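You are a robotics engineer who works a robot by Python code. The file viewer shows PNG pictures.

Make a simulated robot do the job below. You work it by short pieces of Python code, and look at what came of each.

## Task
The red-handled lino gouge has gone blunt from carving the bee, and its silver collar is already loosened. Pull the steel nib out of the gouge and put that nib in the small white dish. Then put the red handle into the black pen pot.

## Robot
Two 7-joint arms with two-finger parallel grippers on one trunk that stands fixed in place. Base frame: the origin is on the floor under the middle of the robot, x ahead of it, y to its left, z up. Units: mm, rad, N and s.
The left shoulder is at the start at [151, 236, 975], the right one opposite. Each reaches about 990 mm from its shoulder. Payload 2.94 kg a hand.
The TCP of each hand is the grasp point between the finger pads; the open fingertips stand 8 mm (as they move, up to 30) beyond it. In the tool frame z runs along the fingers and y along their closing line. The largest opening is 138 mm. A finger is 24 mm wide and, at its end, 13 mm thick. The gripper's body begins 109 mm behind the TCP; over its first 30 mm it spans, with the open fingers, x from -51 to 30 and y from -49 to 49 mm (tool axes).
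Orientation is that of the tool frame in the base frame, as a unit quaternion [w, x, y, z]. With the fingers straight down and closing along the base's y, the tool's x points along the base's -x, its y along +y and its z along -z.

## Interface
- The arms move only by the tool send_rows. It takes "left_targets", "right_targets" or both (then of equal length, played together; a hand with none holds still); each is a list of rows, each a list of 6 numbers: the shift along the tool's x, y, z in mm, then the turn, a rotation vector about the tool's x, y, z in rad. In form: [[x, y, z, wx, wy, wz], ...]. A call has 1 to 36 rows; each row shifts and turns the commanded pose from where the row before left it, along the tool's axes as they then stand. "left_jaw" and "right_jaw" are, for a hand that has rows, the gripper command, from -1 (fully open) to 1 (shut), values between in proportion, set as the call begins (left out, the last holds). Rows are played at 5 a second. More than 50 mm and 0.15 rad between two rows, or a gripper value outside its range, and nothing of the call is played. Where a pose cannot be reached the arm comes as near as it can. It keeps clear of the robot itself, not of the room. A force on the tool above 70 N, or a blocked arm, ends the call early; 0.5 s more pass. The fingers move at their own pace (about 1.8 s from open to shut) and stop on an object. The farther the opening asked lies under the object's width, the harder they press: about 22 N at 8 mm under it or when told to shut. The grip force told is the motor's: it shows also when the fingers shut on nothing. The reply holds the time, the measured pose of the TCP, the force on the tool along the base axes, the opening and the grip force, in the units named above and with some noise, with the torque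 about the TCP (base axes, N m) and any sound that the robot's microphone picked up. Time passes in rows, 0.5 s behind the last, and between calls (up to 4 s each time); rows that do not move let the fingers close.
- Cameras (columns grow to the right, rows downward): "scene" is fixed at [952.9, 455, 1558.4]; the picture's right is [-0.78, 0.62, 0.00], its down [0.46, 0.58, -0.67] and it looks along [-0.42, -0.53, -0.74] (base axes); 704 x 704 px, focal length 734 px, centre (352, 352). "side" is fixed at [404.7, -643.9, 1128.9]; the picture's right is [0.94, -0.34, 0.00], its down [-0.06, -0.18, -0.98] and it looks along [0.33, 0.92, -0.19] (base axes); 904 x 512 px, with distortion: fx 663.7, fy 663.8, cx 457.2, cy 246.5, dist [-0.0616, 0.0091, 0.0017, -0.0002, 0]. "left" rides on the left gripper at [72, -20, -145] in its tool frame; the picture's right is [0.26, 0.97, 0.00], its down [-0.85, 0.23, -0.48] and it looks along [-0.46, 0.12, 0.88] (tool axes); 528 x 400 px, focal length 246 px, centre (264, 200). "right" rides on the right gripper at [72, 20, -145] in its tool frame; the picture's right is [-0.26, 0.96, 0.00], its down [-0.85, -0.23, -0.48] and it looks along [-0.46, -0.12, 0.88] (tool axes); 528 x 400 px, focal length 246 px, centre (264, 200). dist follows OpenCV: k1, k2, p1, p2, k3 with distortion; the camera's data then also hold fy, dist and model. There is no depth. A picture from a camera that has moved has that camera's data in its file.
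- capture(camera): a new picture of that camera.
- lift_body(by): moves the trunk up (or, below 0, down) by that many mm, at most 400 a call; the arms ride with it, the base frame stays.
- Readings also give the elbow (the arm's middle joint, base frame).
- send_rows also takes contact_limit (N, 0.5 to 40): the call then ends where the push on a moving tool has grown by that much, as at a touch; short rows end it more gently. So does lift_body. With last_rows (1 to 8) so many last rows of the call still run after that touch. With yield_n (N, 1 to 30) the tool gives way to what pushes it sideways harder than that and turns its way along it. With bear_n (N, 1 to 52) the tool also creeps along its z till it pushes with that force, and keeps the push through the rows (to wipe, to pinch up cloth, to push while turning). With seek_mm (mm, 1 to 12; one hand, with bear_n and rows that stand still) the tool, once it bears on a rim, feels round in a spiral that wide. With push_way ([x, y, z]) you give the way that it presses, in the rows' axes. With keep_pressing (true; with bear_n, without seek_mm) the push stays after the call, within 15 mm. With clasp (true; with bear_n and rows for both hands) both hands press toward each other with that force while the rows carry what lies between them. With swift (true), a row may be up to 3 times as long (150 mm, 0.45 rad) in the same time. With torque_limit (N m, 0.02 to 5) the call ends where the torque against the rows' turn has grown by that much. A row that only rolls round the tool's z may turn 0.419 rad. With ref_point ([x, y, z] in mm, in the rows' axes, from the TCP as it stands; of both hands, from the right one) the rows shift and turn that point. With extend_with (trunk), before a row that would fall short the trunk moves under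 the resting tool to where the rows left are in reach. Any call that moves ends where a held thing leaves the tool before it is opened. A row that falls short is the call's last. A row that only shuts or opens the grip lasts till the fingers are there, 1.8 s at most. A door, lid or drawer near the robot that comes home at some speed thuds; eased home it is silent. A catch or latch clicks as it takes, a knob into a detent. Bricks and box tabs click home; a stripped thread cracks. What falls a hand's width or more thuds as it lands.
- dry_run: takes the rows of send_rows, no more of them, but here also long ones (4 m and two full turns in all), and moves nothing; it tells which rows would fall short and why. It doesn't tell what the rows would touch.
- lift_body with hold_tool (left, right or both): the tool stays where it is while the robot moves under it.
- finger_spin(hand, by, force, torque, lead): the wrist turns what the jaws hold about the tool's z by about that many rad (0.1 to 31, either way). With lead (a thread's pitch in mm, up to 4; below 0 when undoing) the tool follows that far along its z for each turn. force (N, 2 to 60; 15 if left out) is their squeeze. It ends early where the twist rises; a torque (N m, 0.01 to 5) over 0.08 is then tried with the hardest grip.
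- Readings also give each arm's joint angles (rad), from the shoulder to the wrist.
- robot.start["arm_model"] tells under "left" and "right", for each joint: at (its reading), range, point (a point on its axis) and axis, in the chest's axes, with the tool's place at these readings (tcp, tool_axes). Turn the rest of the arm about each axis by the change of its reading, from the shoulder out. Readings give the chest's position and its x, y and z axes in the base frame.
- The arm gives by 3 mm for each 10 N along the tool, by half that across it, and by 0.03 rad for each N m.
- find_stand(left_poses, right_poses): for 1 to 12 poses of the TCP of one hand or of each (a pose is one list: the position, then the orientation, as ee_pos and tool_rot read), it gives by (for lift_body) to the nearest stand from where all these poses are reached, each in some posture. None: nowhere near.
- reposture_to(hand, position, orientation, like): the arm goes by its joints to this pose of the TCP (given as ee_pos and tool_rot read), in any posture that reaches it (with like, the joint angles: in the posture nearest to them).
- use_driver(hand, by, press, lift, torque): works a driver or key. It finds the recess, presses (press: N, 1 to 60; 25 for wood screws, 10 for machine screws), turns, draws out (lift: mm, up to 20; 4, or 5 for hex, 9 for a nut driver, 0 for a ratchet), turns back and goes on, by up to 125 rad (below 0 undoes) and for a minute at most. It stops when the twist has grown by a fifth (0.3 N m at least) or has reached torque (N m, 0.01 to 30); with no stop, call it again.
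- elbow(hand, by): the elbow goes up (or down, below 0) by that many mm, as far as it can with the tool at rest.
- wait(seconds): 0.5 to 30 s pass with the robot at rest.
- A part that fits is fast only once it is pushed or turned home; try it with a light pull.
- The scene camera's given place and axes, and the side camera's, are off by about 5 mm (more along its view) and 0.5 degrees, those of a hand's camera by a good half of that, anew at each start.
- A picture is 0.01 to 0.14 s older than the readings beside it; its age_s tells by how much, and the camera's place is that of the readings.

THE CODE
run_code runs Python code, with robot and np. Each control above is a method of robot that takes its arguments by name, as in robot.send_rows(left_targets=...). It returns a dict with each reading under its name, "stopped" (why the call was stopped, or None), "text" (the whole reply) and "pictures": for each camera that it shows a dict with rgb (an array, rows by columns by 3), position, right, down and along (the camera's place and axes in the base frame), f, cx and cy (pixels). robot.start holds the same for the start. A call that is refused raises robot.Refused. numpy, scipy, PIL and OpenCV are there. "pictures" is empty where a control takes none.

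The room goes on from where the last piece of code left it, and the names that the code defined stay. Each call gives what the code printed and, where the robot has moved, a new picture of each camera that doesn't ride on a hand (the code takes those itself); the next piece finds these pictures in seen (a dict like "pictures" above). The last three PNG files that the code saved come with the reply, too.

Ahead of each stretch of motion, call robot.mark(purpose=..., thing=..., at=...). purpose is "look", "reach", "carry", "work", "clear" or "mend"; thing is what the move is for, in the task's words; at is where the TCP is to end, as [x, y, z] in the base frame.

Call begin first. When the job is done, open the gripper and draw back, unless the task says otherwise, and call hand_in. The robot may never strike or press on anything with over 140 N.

Request:
begin()

```text
The code runs in /workdir/runs/start0.
clock: 0.0
left_ee_pos: [600.3, 305.5, 1152.7]
left_tool_rot: [0.0, 0.001, 1.0, 0.0]
left_wrist_force: [0.0, 0.7, -0.8]
left_ft_torque: [-0.03, 0.02, 0.0]
left_width: 138.2
left_gripper_force: 0.1
left_joint angles: [2.901, 1.216, -2.169, 1.065, -0.878, 2.011, -2.843]
left_elbow: [323.3, 437.1, 1244.6]
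right_ee_pos: [567.2, -162.1, 1168.7]
right_tool_rot: [-0.001, 0.0, 1.0, 0.0]
right_wrist_force: [0.2, -0.3, -0.5]
right_ft_torque: [0.03, 0.0, 0.01]
right_width: 138.0
right_gripper_force: 0.1
right_joint angles: [2.829, 1.061, -1.888, 1.145, -0.803, 2.011, -2.484]
right_elbow: [351.7, -380.7, 1260.9]
trunk travel left (down, up): [-115.0, 619.0]
chest position: [114.9, 0.3, 943.3]
chest axes: [[0.9483, -0.0002, -0.3175], [0.0002, 1.0, -0.0001], [0.3175, 0.0, 0.9483]]
at 0 s; pictures: scene, side
```

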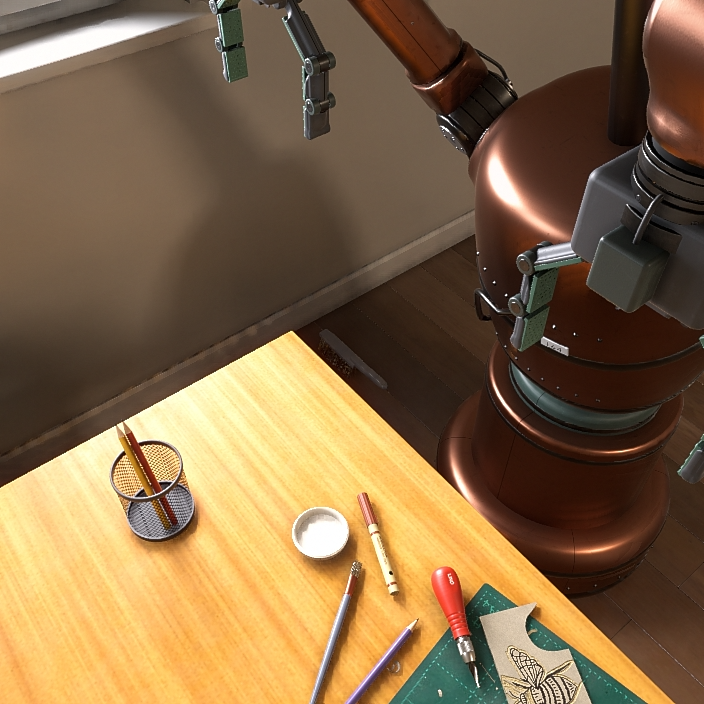

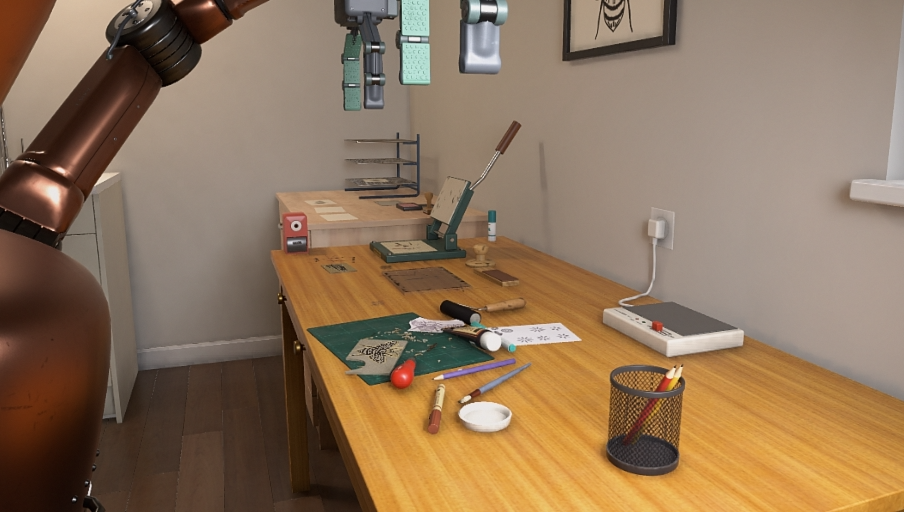

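```python
import numpy as np, cv2
from PIL import Image
print(robot.start.keys())
print(robot.start['arm_model'])
P={}
for c in ['scene','side','left','right']:
    r=robot.capture(camera=c)
    p=r['pictures'][c]; P[c]=p
    print(c,{k:v for k,v in p.items() if k!='rgb'})
    Image.fromarray(p['rgb']).save(f'{c}0.png')
def crop(p,box,s,name):
    im=Image.fromarray(p['rgb']).crop(box); im=im.resize((im.width*s,im.height*s),Image.LANCZOS); im.save(name)
crop(P['scene'],(400,540,560,704),6,'c1.png')
crop(P['left'],(0,0,528,400),2,'l.png')
crop(P['right'],(0,0,528,400),2,'r.png')
```

```text
dict_keys(['stopped', 'text', 'clock', 'left_ee_pos', 'left_tool_rot', 'left_wrist_force', 'left_ft_torque', 'left_width', 'left_gripper_force', 'left_joint angles', 'left_elbow', 'right_ee_pos', 'right_tool_rot', 'right_wrist_force', 'right_ft_torque', 'right_width', 'right_gripper_force', 'right_joint angles', 'right_elbow', 'trunk travel left (down, up)', 'chest position', 'chest axes', 'pictures', 'arm_model'])
{'left': {'at': [2.90021, 1.21684, -2.16875, 1.06395, -0.8786, 2.00992, -2.84314], 'range': [[-1.15192, 2.96706], [-0.40143, 2.56563], [-2.56563, 2.56563], [0.03491, 2.51327], [-2.86234, 2.86234], [-2.00713, 2.00713], [-3.00197, 3.00197]], 'point': [[19.5, 174.9, 0.1], [24.7, 236.1, 41.2], [41.0, 301.6, 131.0], [101.3, 434.7, 350.9], [170.3, 431.0, 442.9], [313.0, 305.8, 596.0], [330.5, 305.8, 543.9]], 'axis': [[0.0002, -0.9553, -0.2956], [-0.9711, -0.0707, 0.2278], [-0.145, -0.5836, -0.799], [0.696, 0.5138, -0.5016], [-0.6852, 0.2664, -0.6779], [0.279, 0.9557, 0.0936], [-0.3177, -0.0001, 0.9482]], 'slides': [False, False, False, False, False, False, False], 'tcp': [394.7, 305.9, 352.4], 'tool_axes': [[-0.9482, 0.0002, -0.3177], [0.0002, 1.0, 0.0002], [0.3177, 0.0001, -0.9482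]]}, 'right': {'at': [2.83005, 1.06151, -1.88792, 1.14529, -0.80355, 2.00992, -2.4843], 'range': [[-1.15192, 2.96706], [-0.40143, 2.56563], [-2.56563, 2.56563], [0.03491, 2.51327], [-2.86234, 2.86234], [-2.00713, 2.00713], [-3.00197, 3.00197]], 'point': [[19.5, -175.0, 0.0], [26.2, -236.4, 40.8], [51.1, -287.5, 137.6], [124.9, -381.2, 373.1], [185.0, -343.9, 463.8], [275.1, -162.2, 599.5], [292.5, -162.1, 547.3]], 'axis': [[-0.0001, -0.9554, 0.2954], [0.952, -0.0905, -0.2924], [0.2215, -0.4557, 0.8621], [-0.8387, 0.3621, 0.4068], [0.5447, 0.5525, 0.6309], [-0.5795, 0.7918, -0.1931], [0.3171, 0.0008, -0.9484]], 'slides': [False, False, False, False, False, False, False], 'tcp': [356.6, -162.0, 355.7], 'tool_axes': [[-0.9484, 0.0001, -0.3171], [-0.0001, 1.0, 0.0008], [0.3171, 0.0008, -0.9484]]}}
scene {'position': array([ 952.9,  455. , 1558.4]), 'right': array([-0.7845,  0.6202,  0.    ]), 'down': array([ 0.4578,  0.5791, -0.6746]), 'along': array([-0.4184, -0.5292, -0.7382]), 'f': 734.4, 'cx': 352.0, 'cy': 352.0, 'age_s': 0.101}
side {'position': array([ 404.7, -643.9, 1128.9]), 'right': array([ 0.9415, -0.3369,  0.    ]), 'down': array([-0.0635, -0.1776, -0.982 ]), 'along': array([ 0.3309,  0.9246, -0.1886]), 'f': 663.7, 'cx': 457.2, 'cy': 246.5, 'fy': 663.8, 'dist': array([-0.0616,  0.0091,  0.0017, -0.0002,  0.    ]), 'model': 'radial', 'age_s': 0.106}
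left {'position': array([ 530.9,  287.2, 1299. ]), 'right': array([-2.606e-01,  9.655e-01, -1.000e-04]), 'down': array([0.8488, 0.2291, 0.4764]), 'along': array([ 0.46  ,  0.124 , -0.8792]), 'f': 246.0, 'cx': 264.0, 'cy': 200.0, 'age_s': 0.103}
right {'position': array([ 492.7, -142.2, 1312.7]), 'right': array([ 2.631e-01,  9.648e-01, -4.000e-04]), 'down': array([ 0.8486, -0.2312,  0.4758]), 'along': array([ 0.4589, -0.1256, -0.8796]), 'f': 246.0, 'cx': 264.0, 'cy': 200.0, 'age_s': 0.121}
at 0 s; pictures: c1.png, l.png, r.png
```

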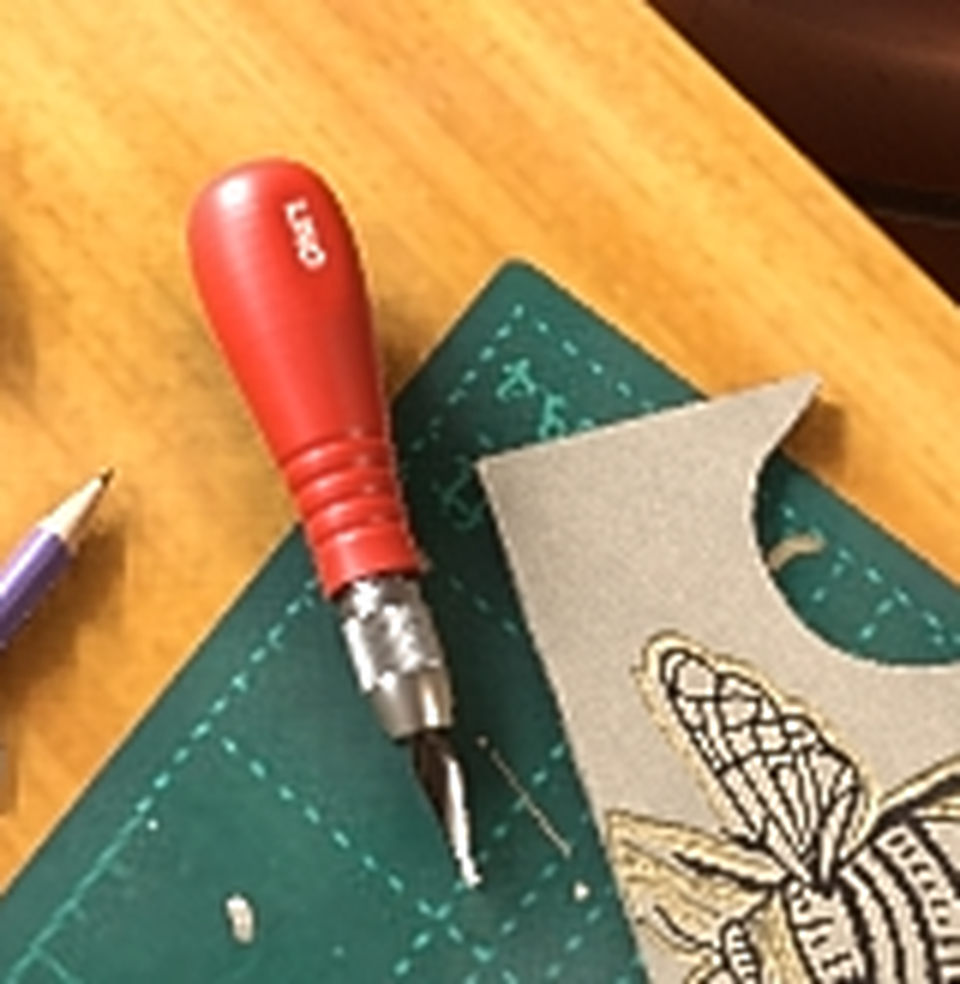

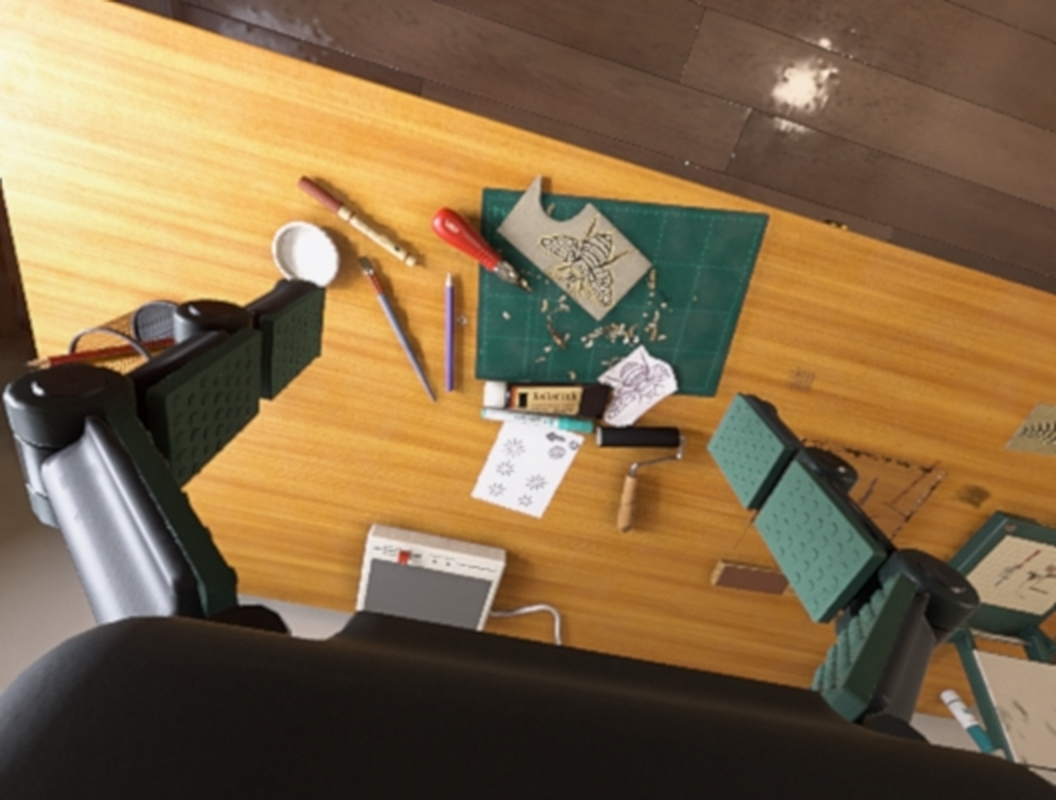

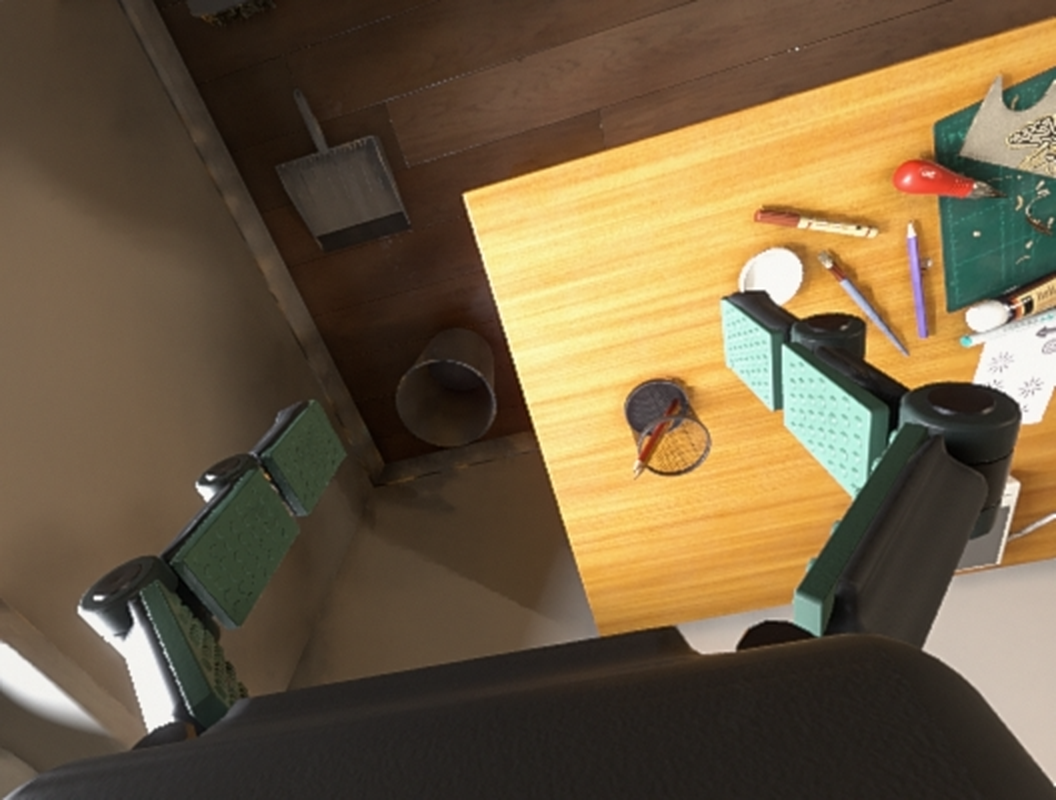

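```python
from PIL import ImageDraw
def ray(p,u,v):
    if 'dist' in p:
        K=np.array([[p['f'],0,p['cx']],[0,p['fy'],p['cy']],[0,0,1]])
        x,y=cv2.undistortPoints(np.array([[[u,v]]],float),K,np.array(p['dist'],float))[0,0]
    else:
        x=(u-p['cx'])/p['f']; y=(v-p['cy'])/p['f']
    d=np.array(p['along'])+x*np.array(p['right'])+y*np.array(p['down'])
    return np.array(p['position'],float), d/np.linalg.norm(d)
def proj(p,X):
    d=np.array(X,float)-p['position']
    z=d@p['along']; x=d@p['right']/z; y=d@p['down']/z
    if 'dist' in p:
        k1,k2,p1,p2,k3=p['dist']; r2=x*x+y*y; s=1+k1*r2+k2*r2*r2+k3*r2**3
        x,y=x*s+2*p1*x*y+p2*(r2+2*x*x), y*s+p1*(r2+2*y*y)+2*p2*x*y
        return np.array([p['cx']+p['f']*x,p['cy']+p['fy']*y])
    return np.array([p['cx']+p['f']*x,p['cy']+p['f']*y])
def tri(obs):
    A=np.zeros((3,3));b=np.zeros(3)
    for p,u,v in obs:
        o,d=ray(p,u,v);M=np.eye(3)-np.outer(d,d);A+=M;b+=M@o
    X=np.linalg.solve(A,b)
    return X.round(1),[ (proj(p,X)-[u,v]).round(1) for p,u,v in obs]
def onz(p,u,v,z):
    o,d=ray(p,u,v); return o+d*(z-o[2])/d[2]
def crop(p,box,s,name,grid=10,pts=()):
    im=Image.fromarray(p['rgb']).crop(box); im=im.resize((im.width*s,im.height*s),Image.BICUBIC)
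    d=ImageDraw.Draw(im)
    if grid:
        for x in range((box[0]//grid+1)*grid,box[2],grid):
            X=(x-box[0])*s; d.line([(X,0),(X,8)],fill=(0,255,255)); d.text((X+2,8),str(x),fill=(0,0,255))
        for y in range((box[1]//grid+1)*grid,box[3],grid):
            Y=(y-box[1])*s; d.line([(0,Y),(8,Y)],fill=(0,255,255)); d.text((10,Y-4),str(y),fill=(0,0,255))
    for X in pts:
        u,v=proj(p,X); x=(u-box[0])*s; y=(v-box[1])*s
        d.ellipse([x-2,y-2,x+2,y+2],fill=(0,255,255))
    if name: im.save(name)
    return im
crop(P['side'],(370,320,530,440),7,'c1.png')
crop(P['left'],(130,80,290,180),7,'c2.png')
crop(P['right'],(360,40,528,180),6,'c3.png')
```

```text
at 0 s; pictures: c1.png, c2.png, c3.png
```

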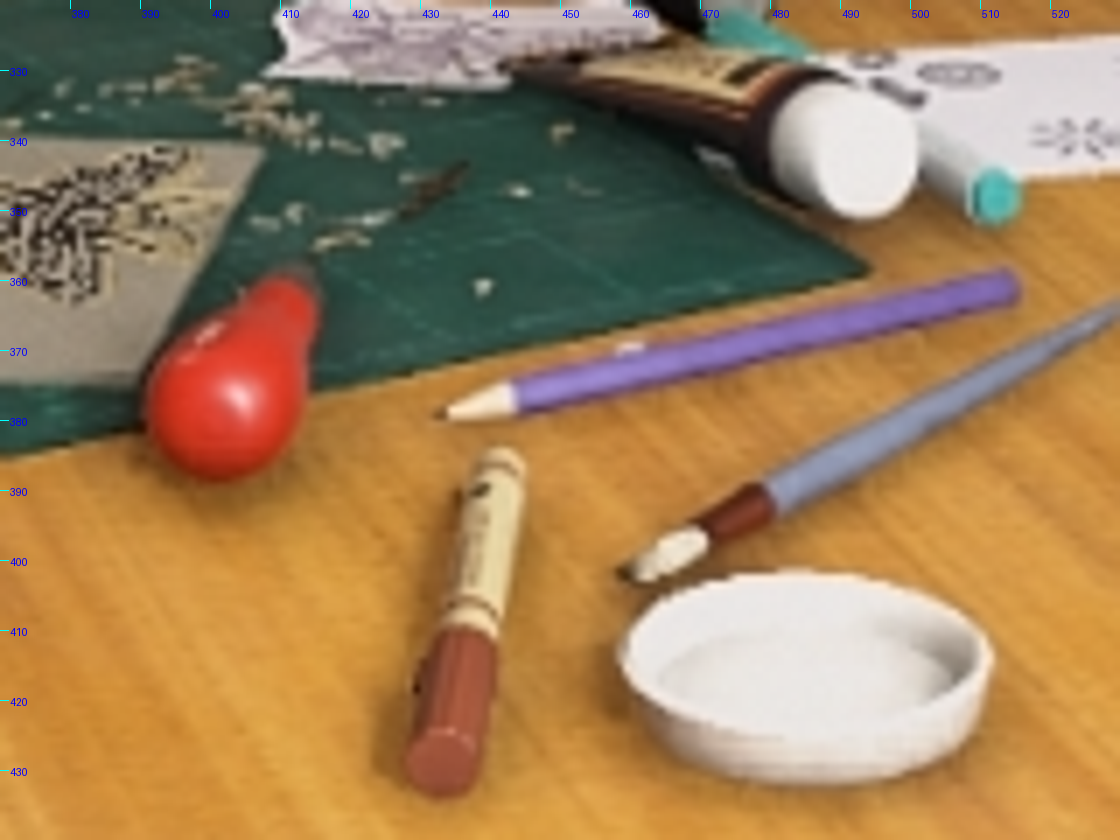

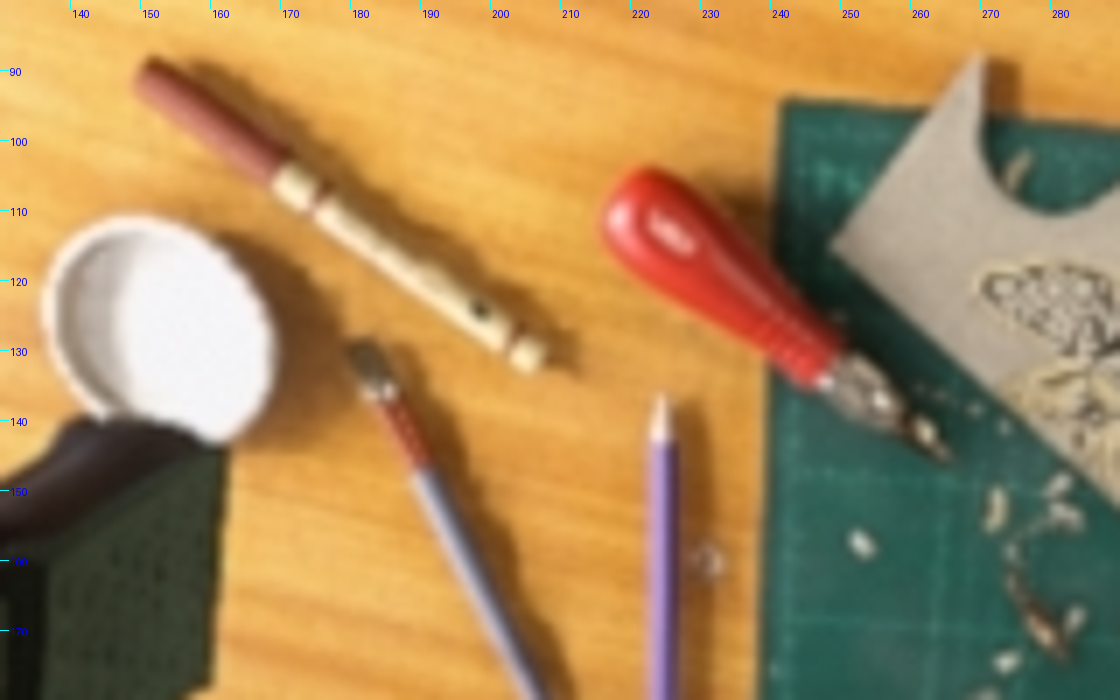

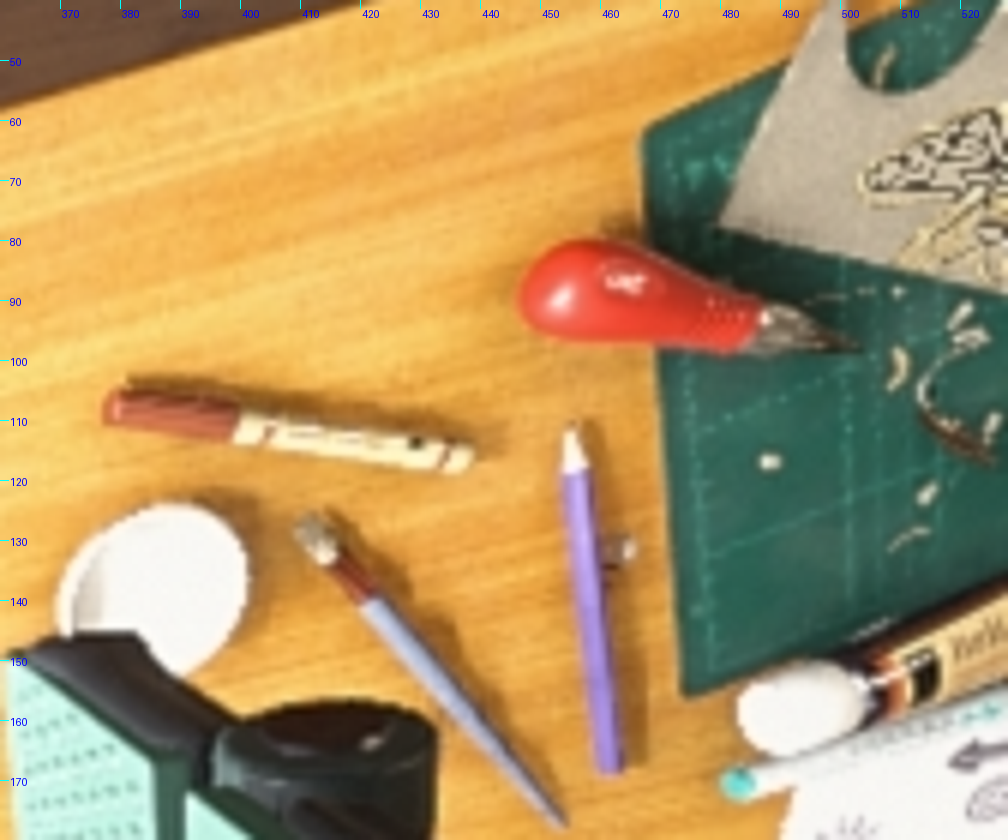

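```python
S,D,L,R_=P['scene'],P['side'],P['left'],P['right']
sc=lambda x,y:(S,400+x/6,540+y/6)
sd=lambda x,y:(D,370+x/7,320+y/7)
lf=lambda x,y:(L,130+x/7,80+y/7)
rt=lambda x,y:(R_,360+x/6,40+y/6)
feats={
'chip':[sc(240,918),sd(484,288),lf(862,543),rt(769,461)],
'penciltip':[sc(112,468),sd(436,416),lf(663,390),rt(573,418)],
'linocorner':[sc(477,463),lf(831,244),rt(718,224)],
'matcorner':[sc(512,255),lf(780,98),rt(642,130)],
'nibtip':[sc(474,886),lf(950,462),rt(862,350)],
'collar_end':[sc(424,732),lf(900,418),rt(822,338)],
'handle_end':[sc(375,583),lf(828,370),rt(762,330)],
'bulb':[sc(272,240),sd(225,404),lf(655,222),rt(580,290)],
'pen':[sc(0,0)]}
feats.pop('pen')
for k,o in feats.items(): print(k,*tri(o))
crop(S,(90,400,230,560),6,'c1.png')
crop(D,(590,350,710,490),7,'c2.png')
crop(R_,(295,175,375,255),10,'c3.png')
```

```text
chip [718.1 311.6 747. ] [array([ 2.5, -2.1]), array([1.3, 1.4]), array([0.1, 0.2]), array([0.7, 0.5])]
penciltip [683.2 238.4 749.5] [array([ 2.1, -1.7]), array([1.2, 1.2]), array([ 0.3, -0.3]), array([0.5, 1. ])]
linocorner [628.6 279.8 745.9] [array([ 1.7, -0.8]), array([0.2, 0.6]), array([-1.1,  0.6])]
matcorner [592.4 254.4 742.1] [array([ 2. , -0.3]), array([-0.2,  0.4]), array([-0.8,  0.7])]
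nibtip [684.2 333.3 747.9] [array([ 1.2, -0.9]), array([0.3, 0.5]), array([-1. ,  0.4])]
collar_end [673.8 312.1 755.5] [array([ 3.3, -0.3]), array([-0.5,  0.9]), array([-1.3,  0.5])]
handle_end [663.8 287.6 760.2] [array([ 2.5, -0.9]), array([-0.,  1.]), array([-1.4,  0.4])]
bulb [633.8 227.7 762.6] [array([ 2.1, -1.8]), array([0.8, 1.4]), array([-0.1,  0.8]), array([0.5, 0.2])]
at 0 s; pictures: c1.png, c2.png, c3.png
```

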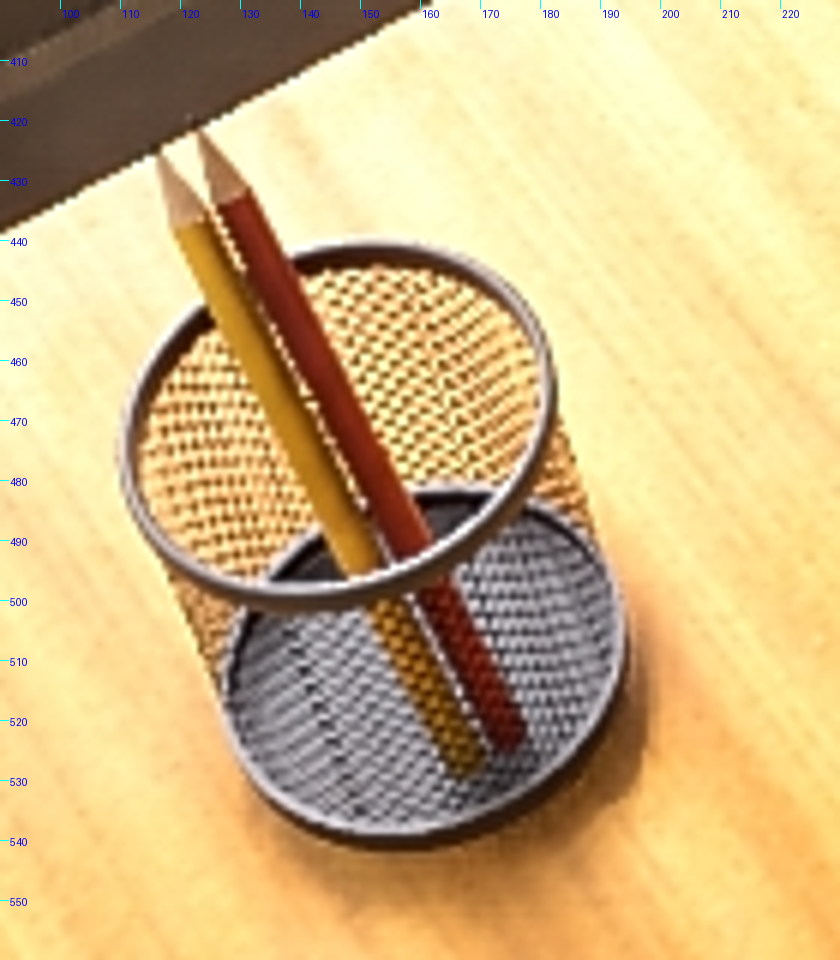

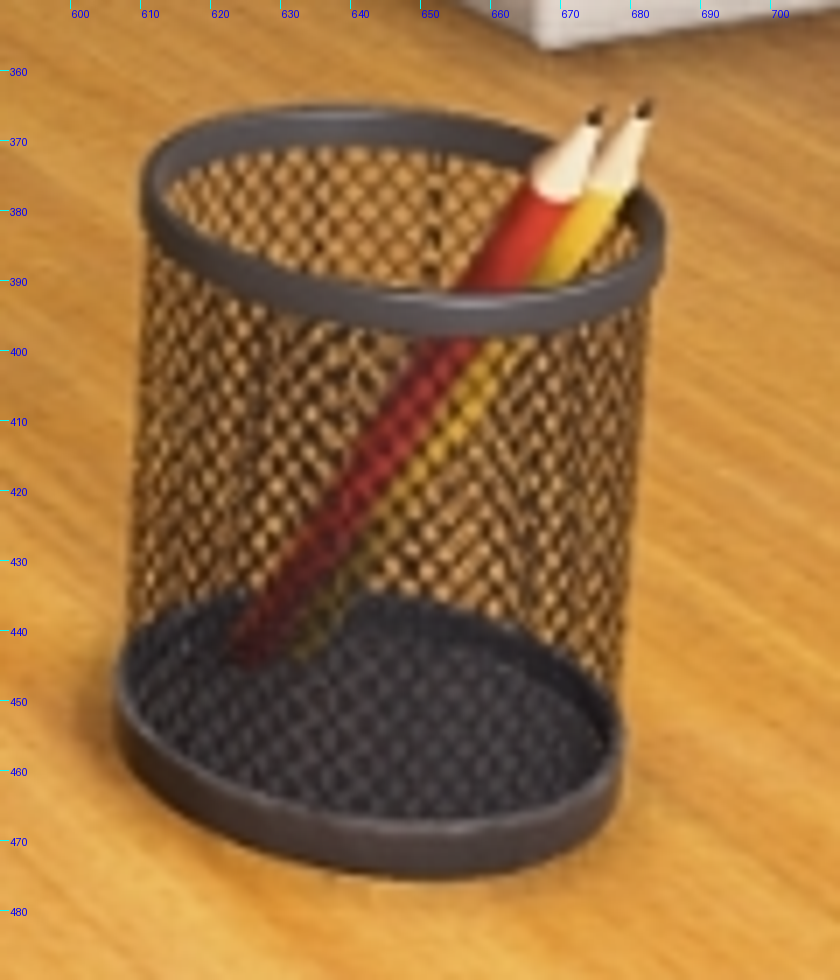

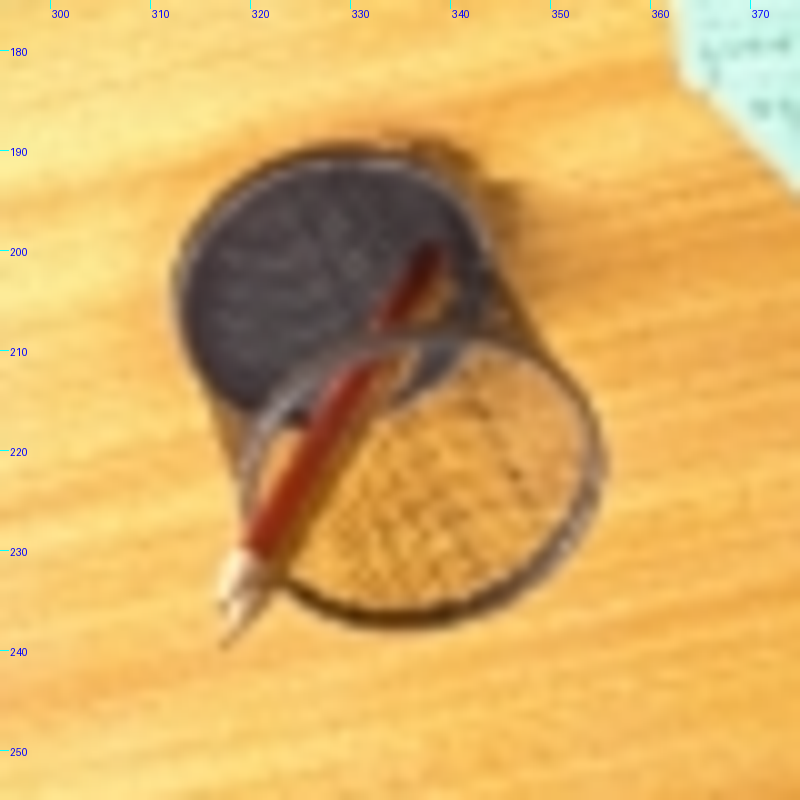

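```python
sc2=lambda x,y:(S,90+x/6,400+y/6)
sd2=lambda x,y:(D,590+x/7,350+y/7)
rt2=lambda x,y:(R_,295+x/10,175+y/10)
f2={'redtip':[sc2(190,115),sd2(602,103)],
'yeltip':[sc2(150,135),sd2(651,97)],
'redbot':[sc2(512,745),sd2(243,660),rt2(432,248)],
'yelbot':[sc2(469,770),sd2(297,655)],
'rim':[sc2(337,420),sd2(405,202),rt2(422,478)],
'base':[sc2(424,660),sd2(370,708),rt2(333,292)],
'tablecorner':[(S,292,331),(R_,232,96.5)],
'dish':[(S,320.5,531.5),sd(807,656),lf(160,328)],
}
for k,o in f2.items(): print(k,*tri(o))
from scipy.optimize import least_squares
def circ(c,r,n=60): return [np.array(c)+r*np.array([np.cos(a),np.sin(a),0]) for a in np.linspace(0,2*np.pi,n,endpoint=False)]
c=tri(f2['rim'])[0]; b=tri(f2['base'])[0]; d=tri(f2['dish'])[0]
crop(S,(90,400,370,580),4,'c1.png',pts=circ(c,40)+circ(b,40)+circ(d,35))
crop(D,(440,350,710,490),4,'c2.png',pts=circ(c,40)+circ(b,40)+circ(d,35))
crop(S,(445,620,505,700),14,'c3.png')
```

```text
redtip [ 839.9 -111.3  880.3] [array([2.8, 0.3]), array([ 3. , -0.6])]
yeltip [ 848.3 -111.7  880.3] [array([2.7, 0.3]), array([ 2.9, -0.6])]
redbot [838.3 -33.8 750.2] [array([ 3.3, -1.7]), array([3.6, 1.8]), array([1.1, 0.4])]
yelbot [849.4 -32.1 750.9] [array([ 3. , -0.1]), array([ 3.1, -0.3])]
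rim [843.2 -61.  841.8] [array([ 3.2, -1.6]), array([2.6, 2.3]), array([1.1, 1. ])]
base [843.5 -60.9 753.3] [array([ 3. , -1.7]), array([2.9, 2.2]), array([1.1, 0.7])]
tablecorner [ 530.7 -226.   735.4] [array([1.5, 0.2]), array([-0.4,  1.1])]
dish [706.4  87.  757.8] [array([ 2.7, -2.6]), array([1.5, 1.5]), array([0.6, 1.5])]
at 0 s; pictures: c1.png, c2.png, c3.png
```

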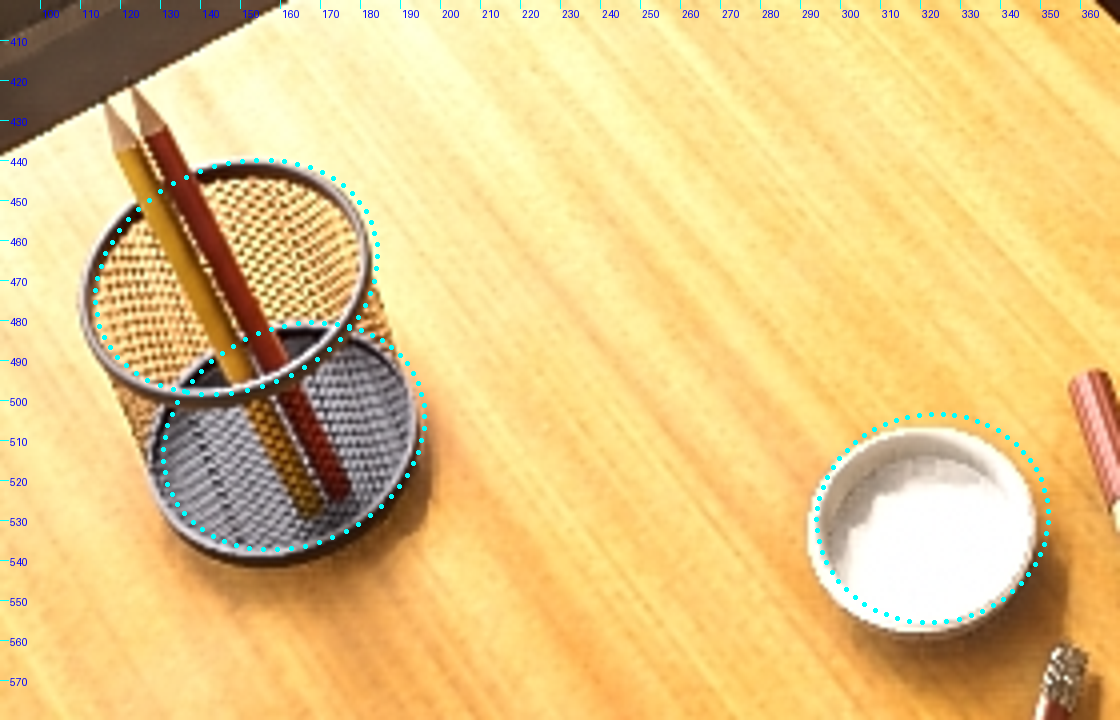

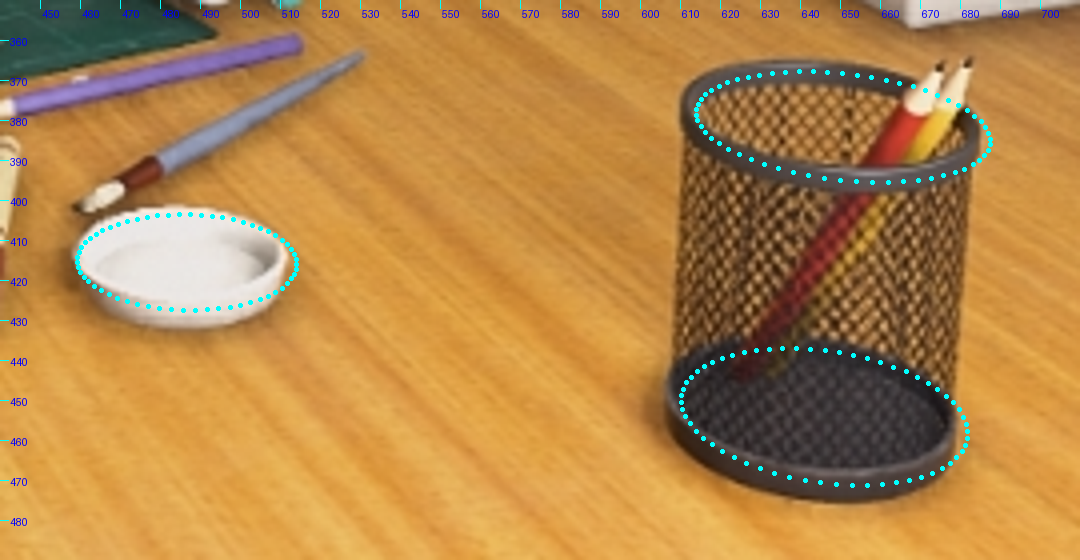

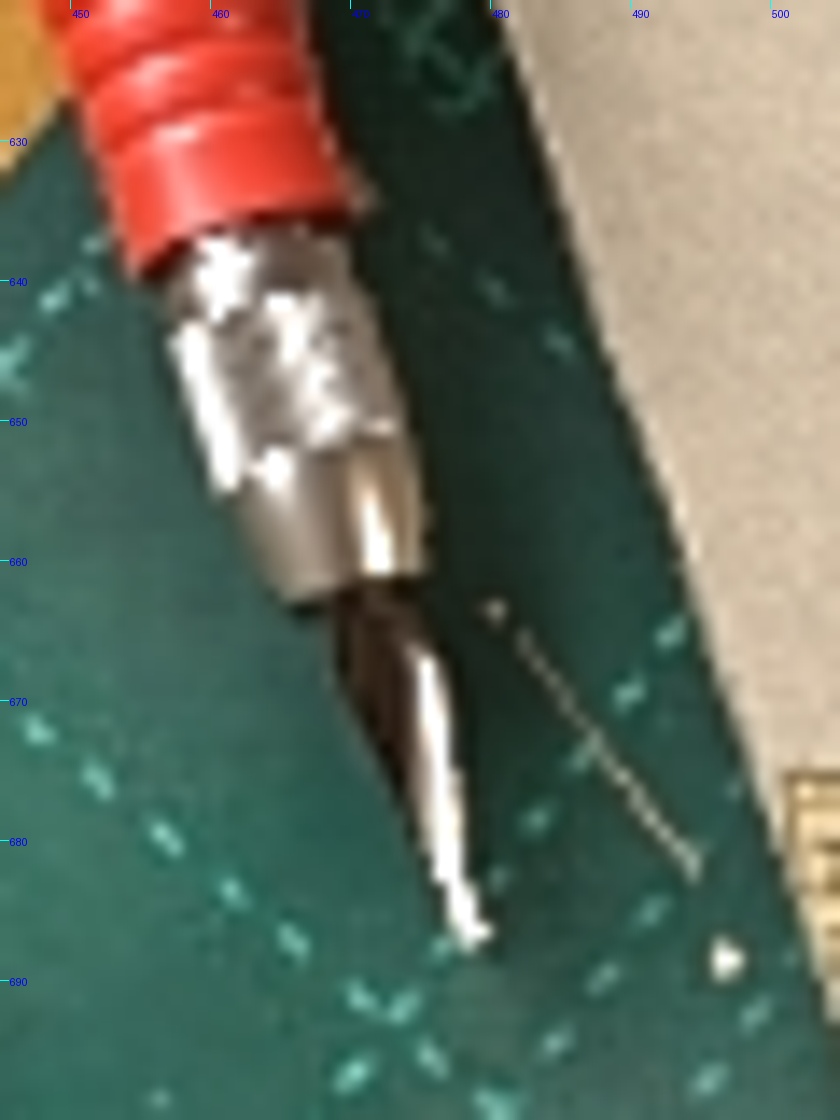

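```python
from scipy.spatial.transform import Rotation as Rot, Slerp
def q2R(q): return Rot.from_quat([q[1],q[2],q[3],q[0]]).as_matrix()
def R2q(R):
    q=Rot.from_matrix(R).as_quat(); return [float(q[3]),float(q[0]),float(q[1]),float(q[2])]
for n,p in P.items(): p['name']=n
def corr(p,e):
    q=dict(p); B=np.array([p['right'],p['down'],p['along']]).T
    B2=B@Rot.from_rotvec(e[3:]).as_matrix()
    q['position']=p['position']+B@e[:3]; q['right'],q['down'],q['along']=B2.T
    return q
names=['scene','side','left','right']
sig={'scene':[3,3,5,.006,.006,.006],'side':[3,3,5,.006,.006,.006],'left':[1.7,1.7,3,.004,.004,.004],'right':[1.7,1.7,3,.004,.004,.004]}
def bundle(F,pxs=0.6):
    keys=list(F); X0=np.array([tri(F[k])[0] for k in keys])
    def res(x):
        E={n:x[6*i:6*i+6]*sig[n] for i,n in enumerate(names)}
        X=x[24:].reshape(-1,3); r=list(x[:24])
        for k,Xk in zip(keys,X):
            for p,u,v in F[k]: r+=list((proj(corr(p,E[p['name']]),Xk)-[u,v])/pxs)
        return np.array(r)
    s=least_squares(res,np.r_[np.zeros(24),X0.ravel()],loss='soft_l1',f_scale=2)
    return {n:s.x[6*i:6*i+6]*sig[n] for i,n in enumerate(names)},dict(zip(keys,s.x[24:].reshape(-1,3))),s
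F={**feats,**f2}
E,X,s=bundle(F)
np.set_printoptions(suppress=True,precision=3,linewidth=150)
print(E); 
for k in X: print(k,X[k].round(1))
print(np.abs(s.fun[24:]).max())
def frame(z,x):
    z=np.array(z,float);z/=np.linalg.norm(z);x=np.array(x,float);x=x-z*(x@z);x/=np.linalg.norm(x)
    return np.array([x,np.cross(z,x),z]).T
def rows_from(poses,p0,R0):
    rows=[];p,R=np.array(p0,float),R0
    for p1,R1 in poses:
        rows.append([float(v) for v in np.r_[R.T@(p1-p),Rot.from_matrix(R.T@R1).as_rotvec()]]);p,R=p1,R1
    return rows
def pose(r,h): return np.array(r[h+'_ee_pos'],float),q2R(r[h+'_tool_rot'])
st=robot.start
up=np.array([0,0,1.])
a=np.array([np.cos(np.radians(64.5)),np.sin(np.radians(64.5)),0])
th=np.radians(35)
for sgn in (1,-1):
    Rg=frame(-up*np.cos(th)+a*np.sin(th),sgn*a)
    pg=np.array([636,232,759.])-20*Rg[:,2]
    ph=pg+[0,0,90]
    t2=np.radians(45)
    Rp=frame([np.sin(t2),0,-np.cos(t2)],[-sgn,0,0])
    poses=[(pg-80*Rg[:,2],Rg),(pg,Rg),(ph,Rg),(np.array([820,-50,990.]),Rp),(np.array([825,-50,875.]),Rp)]
    try: print(sgn,robot.dry_run(right_targets=rows_from(poses,*pose(st,'right')))['text'])
    except Exception as e: print(e)
for sgn in (1,-1):
    Rl=frame(-up,sgn*a)
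    poses=[(np.array([690,340,940.]),Rl),(np.array([680,325,865.]),Rl),(np.array([700,365,865.]),Rl),(np.array([710,95,830.]),Rl),(np.array([710,95,780.]),Rl)]
    try: print('L',sgn,robot.dry_run(left_targets=rows_from(poses,*pose(st,'left')))['text'])
    except Exception as e: print(e)
```

```text
{'scene': array([ 0.921, -0.647,  1.607,  0.004,  0.004,  0.001]), 'side': array([-0.142,  0.459, -4.983,  0.001,  0.001,  0.001]), 'left': array([-0.288,  0.21 ,  0.66 , -0.   ,  0.   , -0.001]), 'right': array([ 0.793,  0.126, -0.246, -0.001,  0.002, -0.   ])}
chip [716.6 310.8 749.4]
penciltip [681.4 237.9 751.7]
linocorner [627.1 279.5 751.7]
matcorner [591.2 254.1 748.3]
nibtip [682.2 332.8 753.3]
collar_end [672.4 310.9 761.7]
handle_end [662.4 287.1 765.9]
bulb [632.4 227.4 764.8]
redtip [ 835.6 -115.   880.6]
yeltip [ 844.  -115.6  880.5]
redbot [835.5 -34.5 752. ]
yelbot [845.2 -35.4 751.4]
rim [840.9 -61.7 843.8]
base [840.9 -61.6 755.3]
tablecorner [ 529.  -221.5  745.4]
dish [704.7  86.7 759. ]
2.0602273909743003
1 every row is in reach
-1 right hand would fall short: row 4, 5 (row 4: joint 7 at its end (1 is at the shoulder); short by 337.0 mm and 2.199 rad; another posture of the arm reaches the last pose; with extend_with the robot looks for a place from which the rows are in reach)
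L 1 left hand would fall short: row 1, 2, 3, 4, 5 (row 1: joint 6, 7 at its end (1 is at the shoulder); short by 207.0 mm and 1.798 rad; another posture of the arm reaches the last pose; with extend_with the robot looks for a place from which the rows are in reach)
L -1 every row is in reach
at 0 s; pictures: scene, side
```

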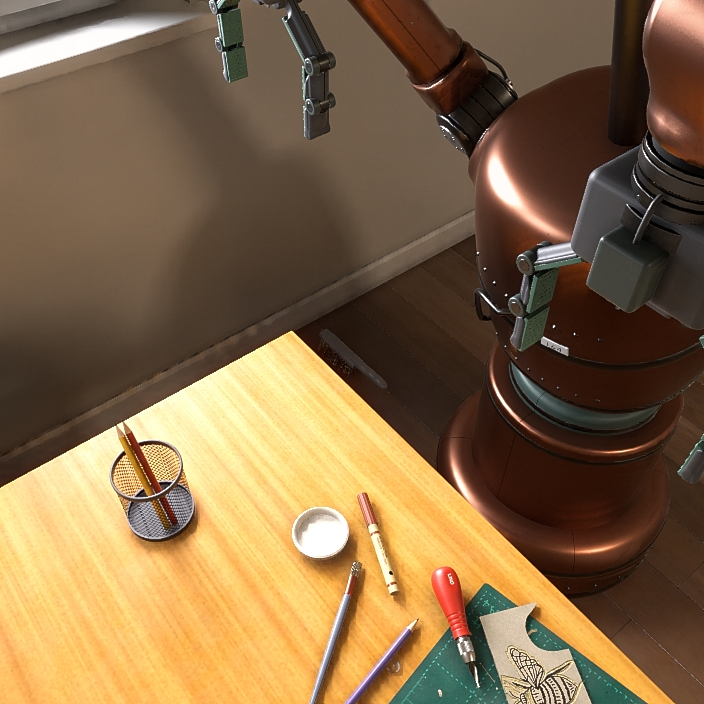

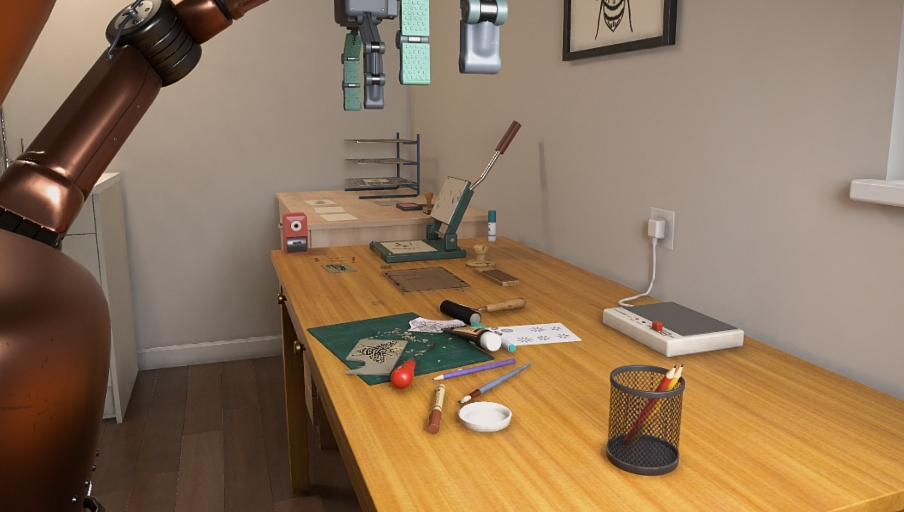

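```python
def C(p,n): 
    q=corr(p,E[n]); q['name']=n; return q
def tp(r,h,v):
    p,R=pose(r,h); return p+R@np.array(v,float)
pts=[tp(st,h,[sx*12,sy*69,8]) for h in('left','right') for sx in(1,-1) for sy in (1,-1)]
crop(C(D,'side'),(320,0,520,130),6,'c1.png',pts=pts)
crop(C(R_,'right'),(0,100,528,400),2,'c2.png',grid=50,pts=pts[4:])
crop(C(S,'scene'),(480,140,704,500),3,'c3.png',grid=50,pts=pts)
```

```text
at 0 s; pictures: c1.png, c2.png, c3.png
```

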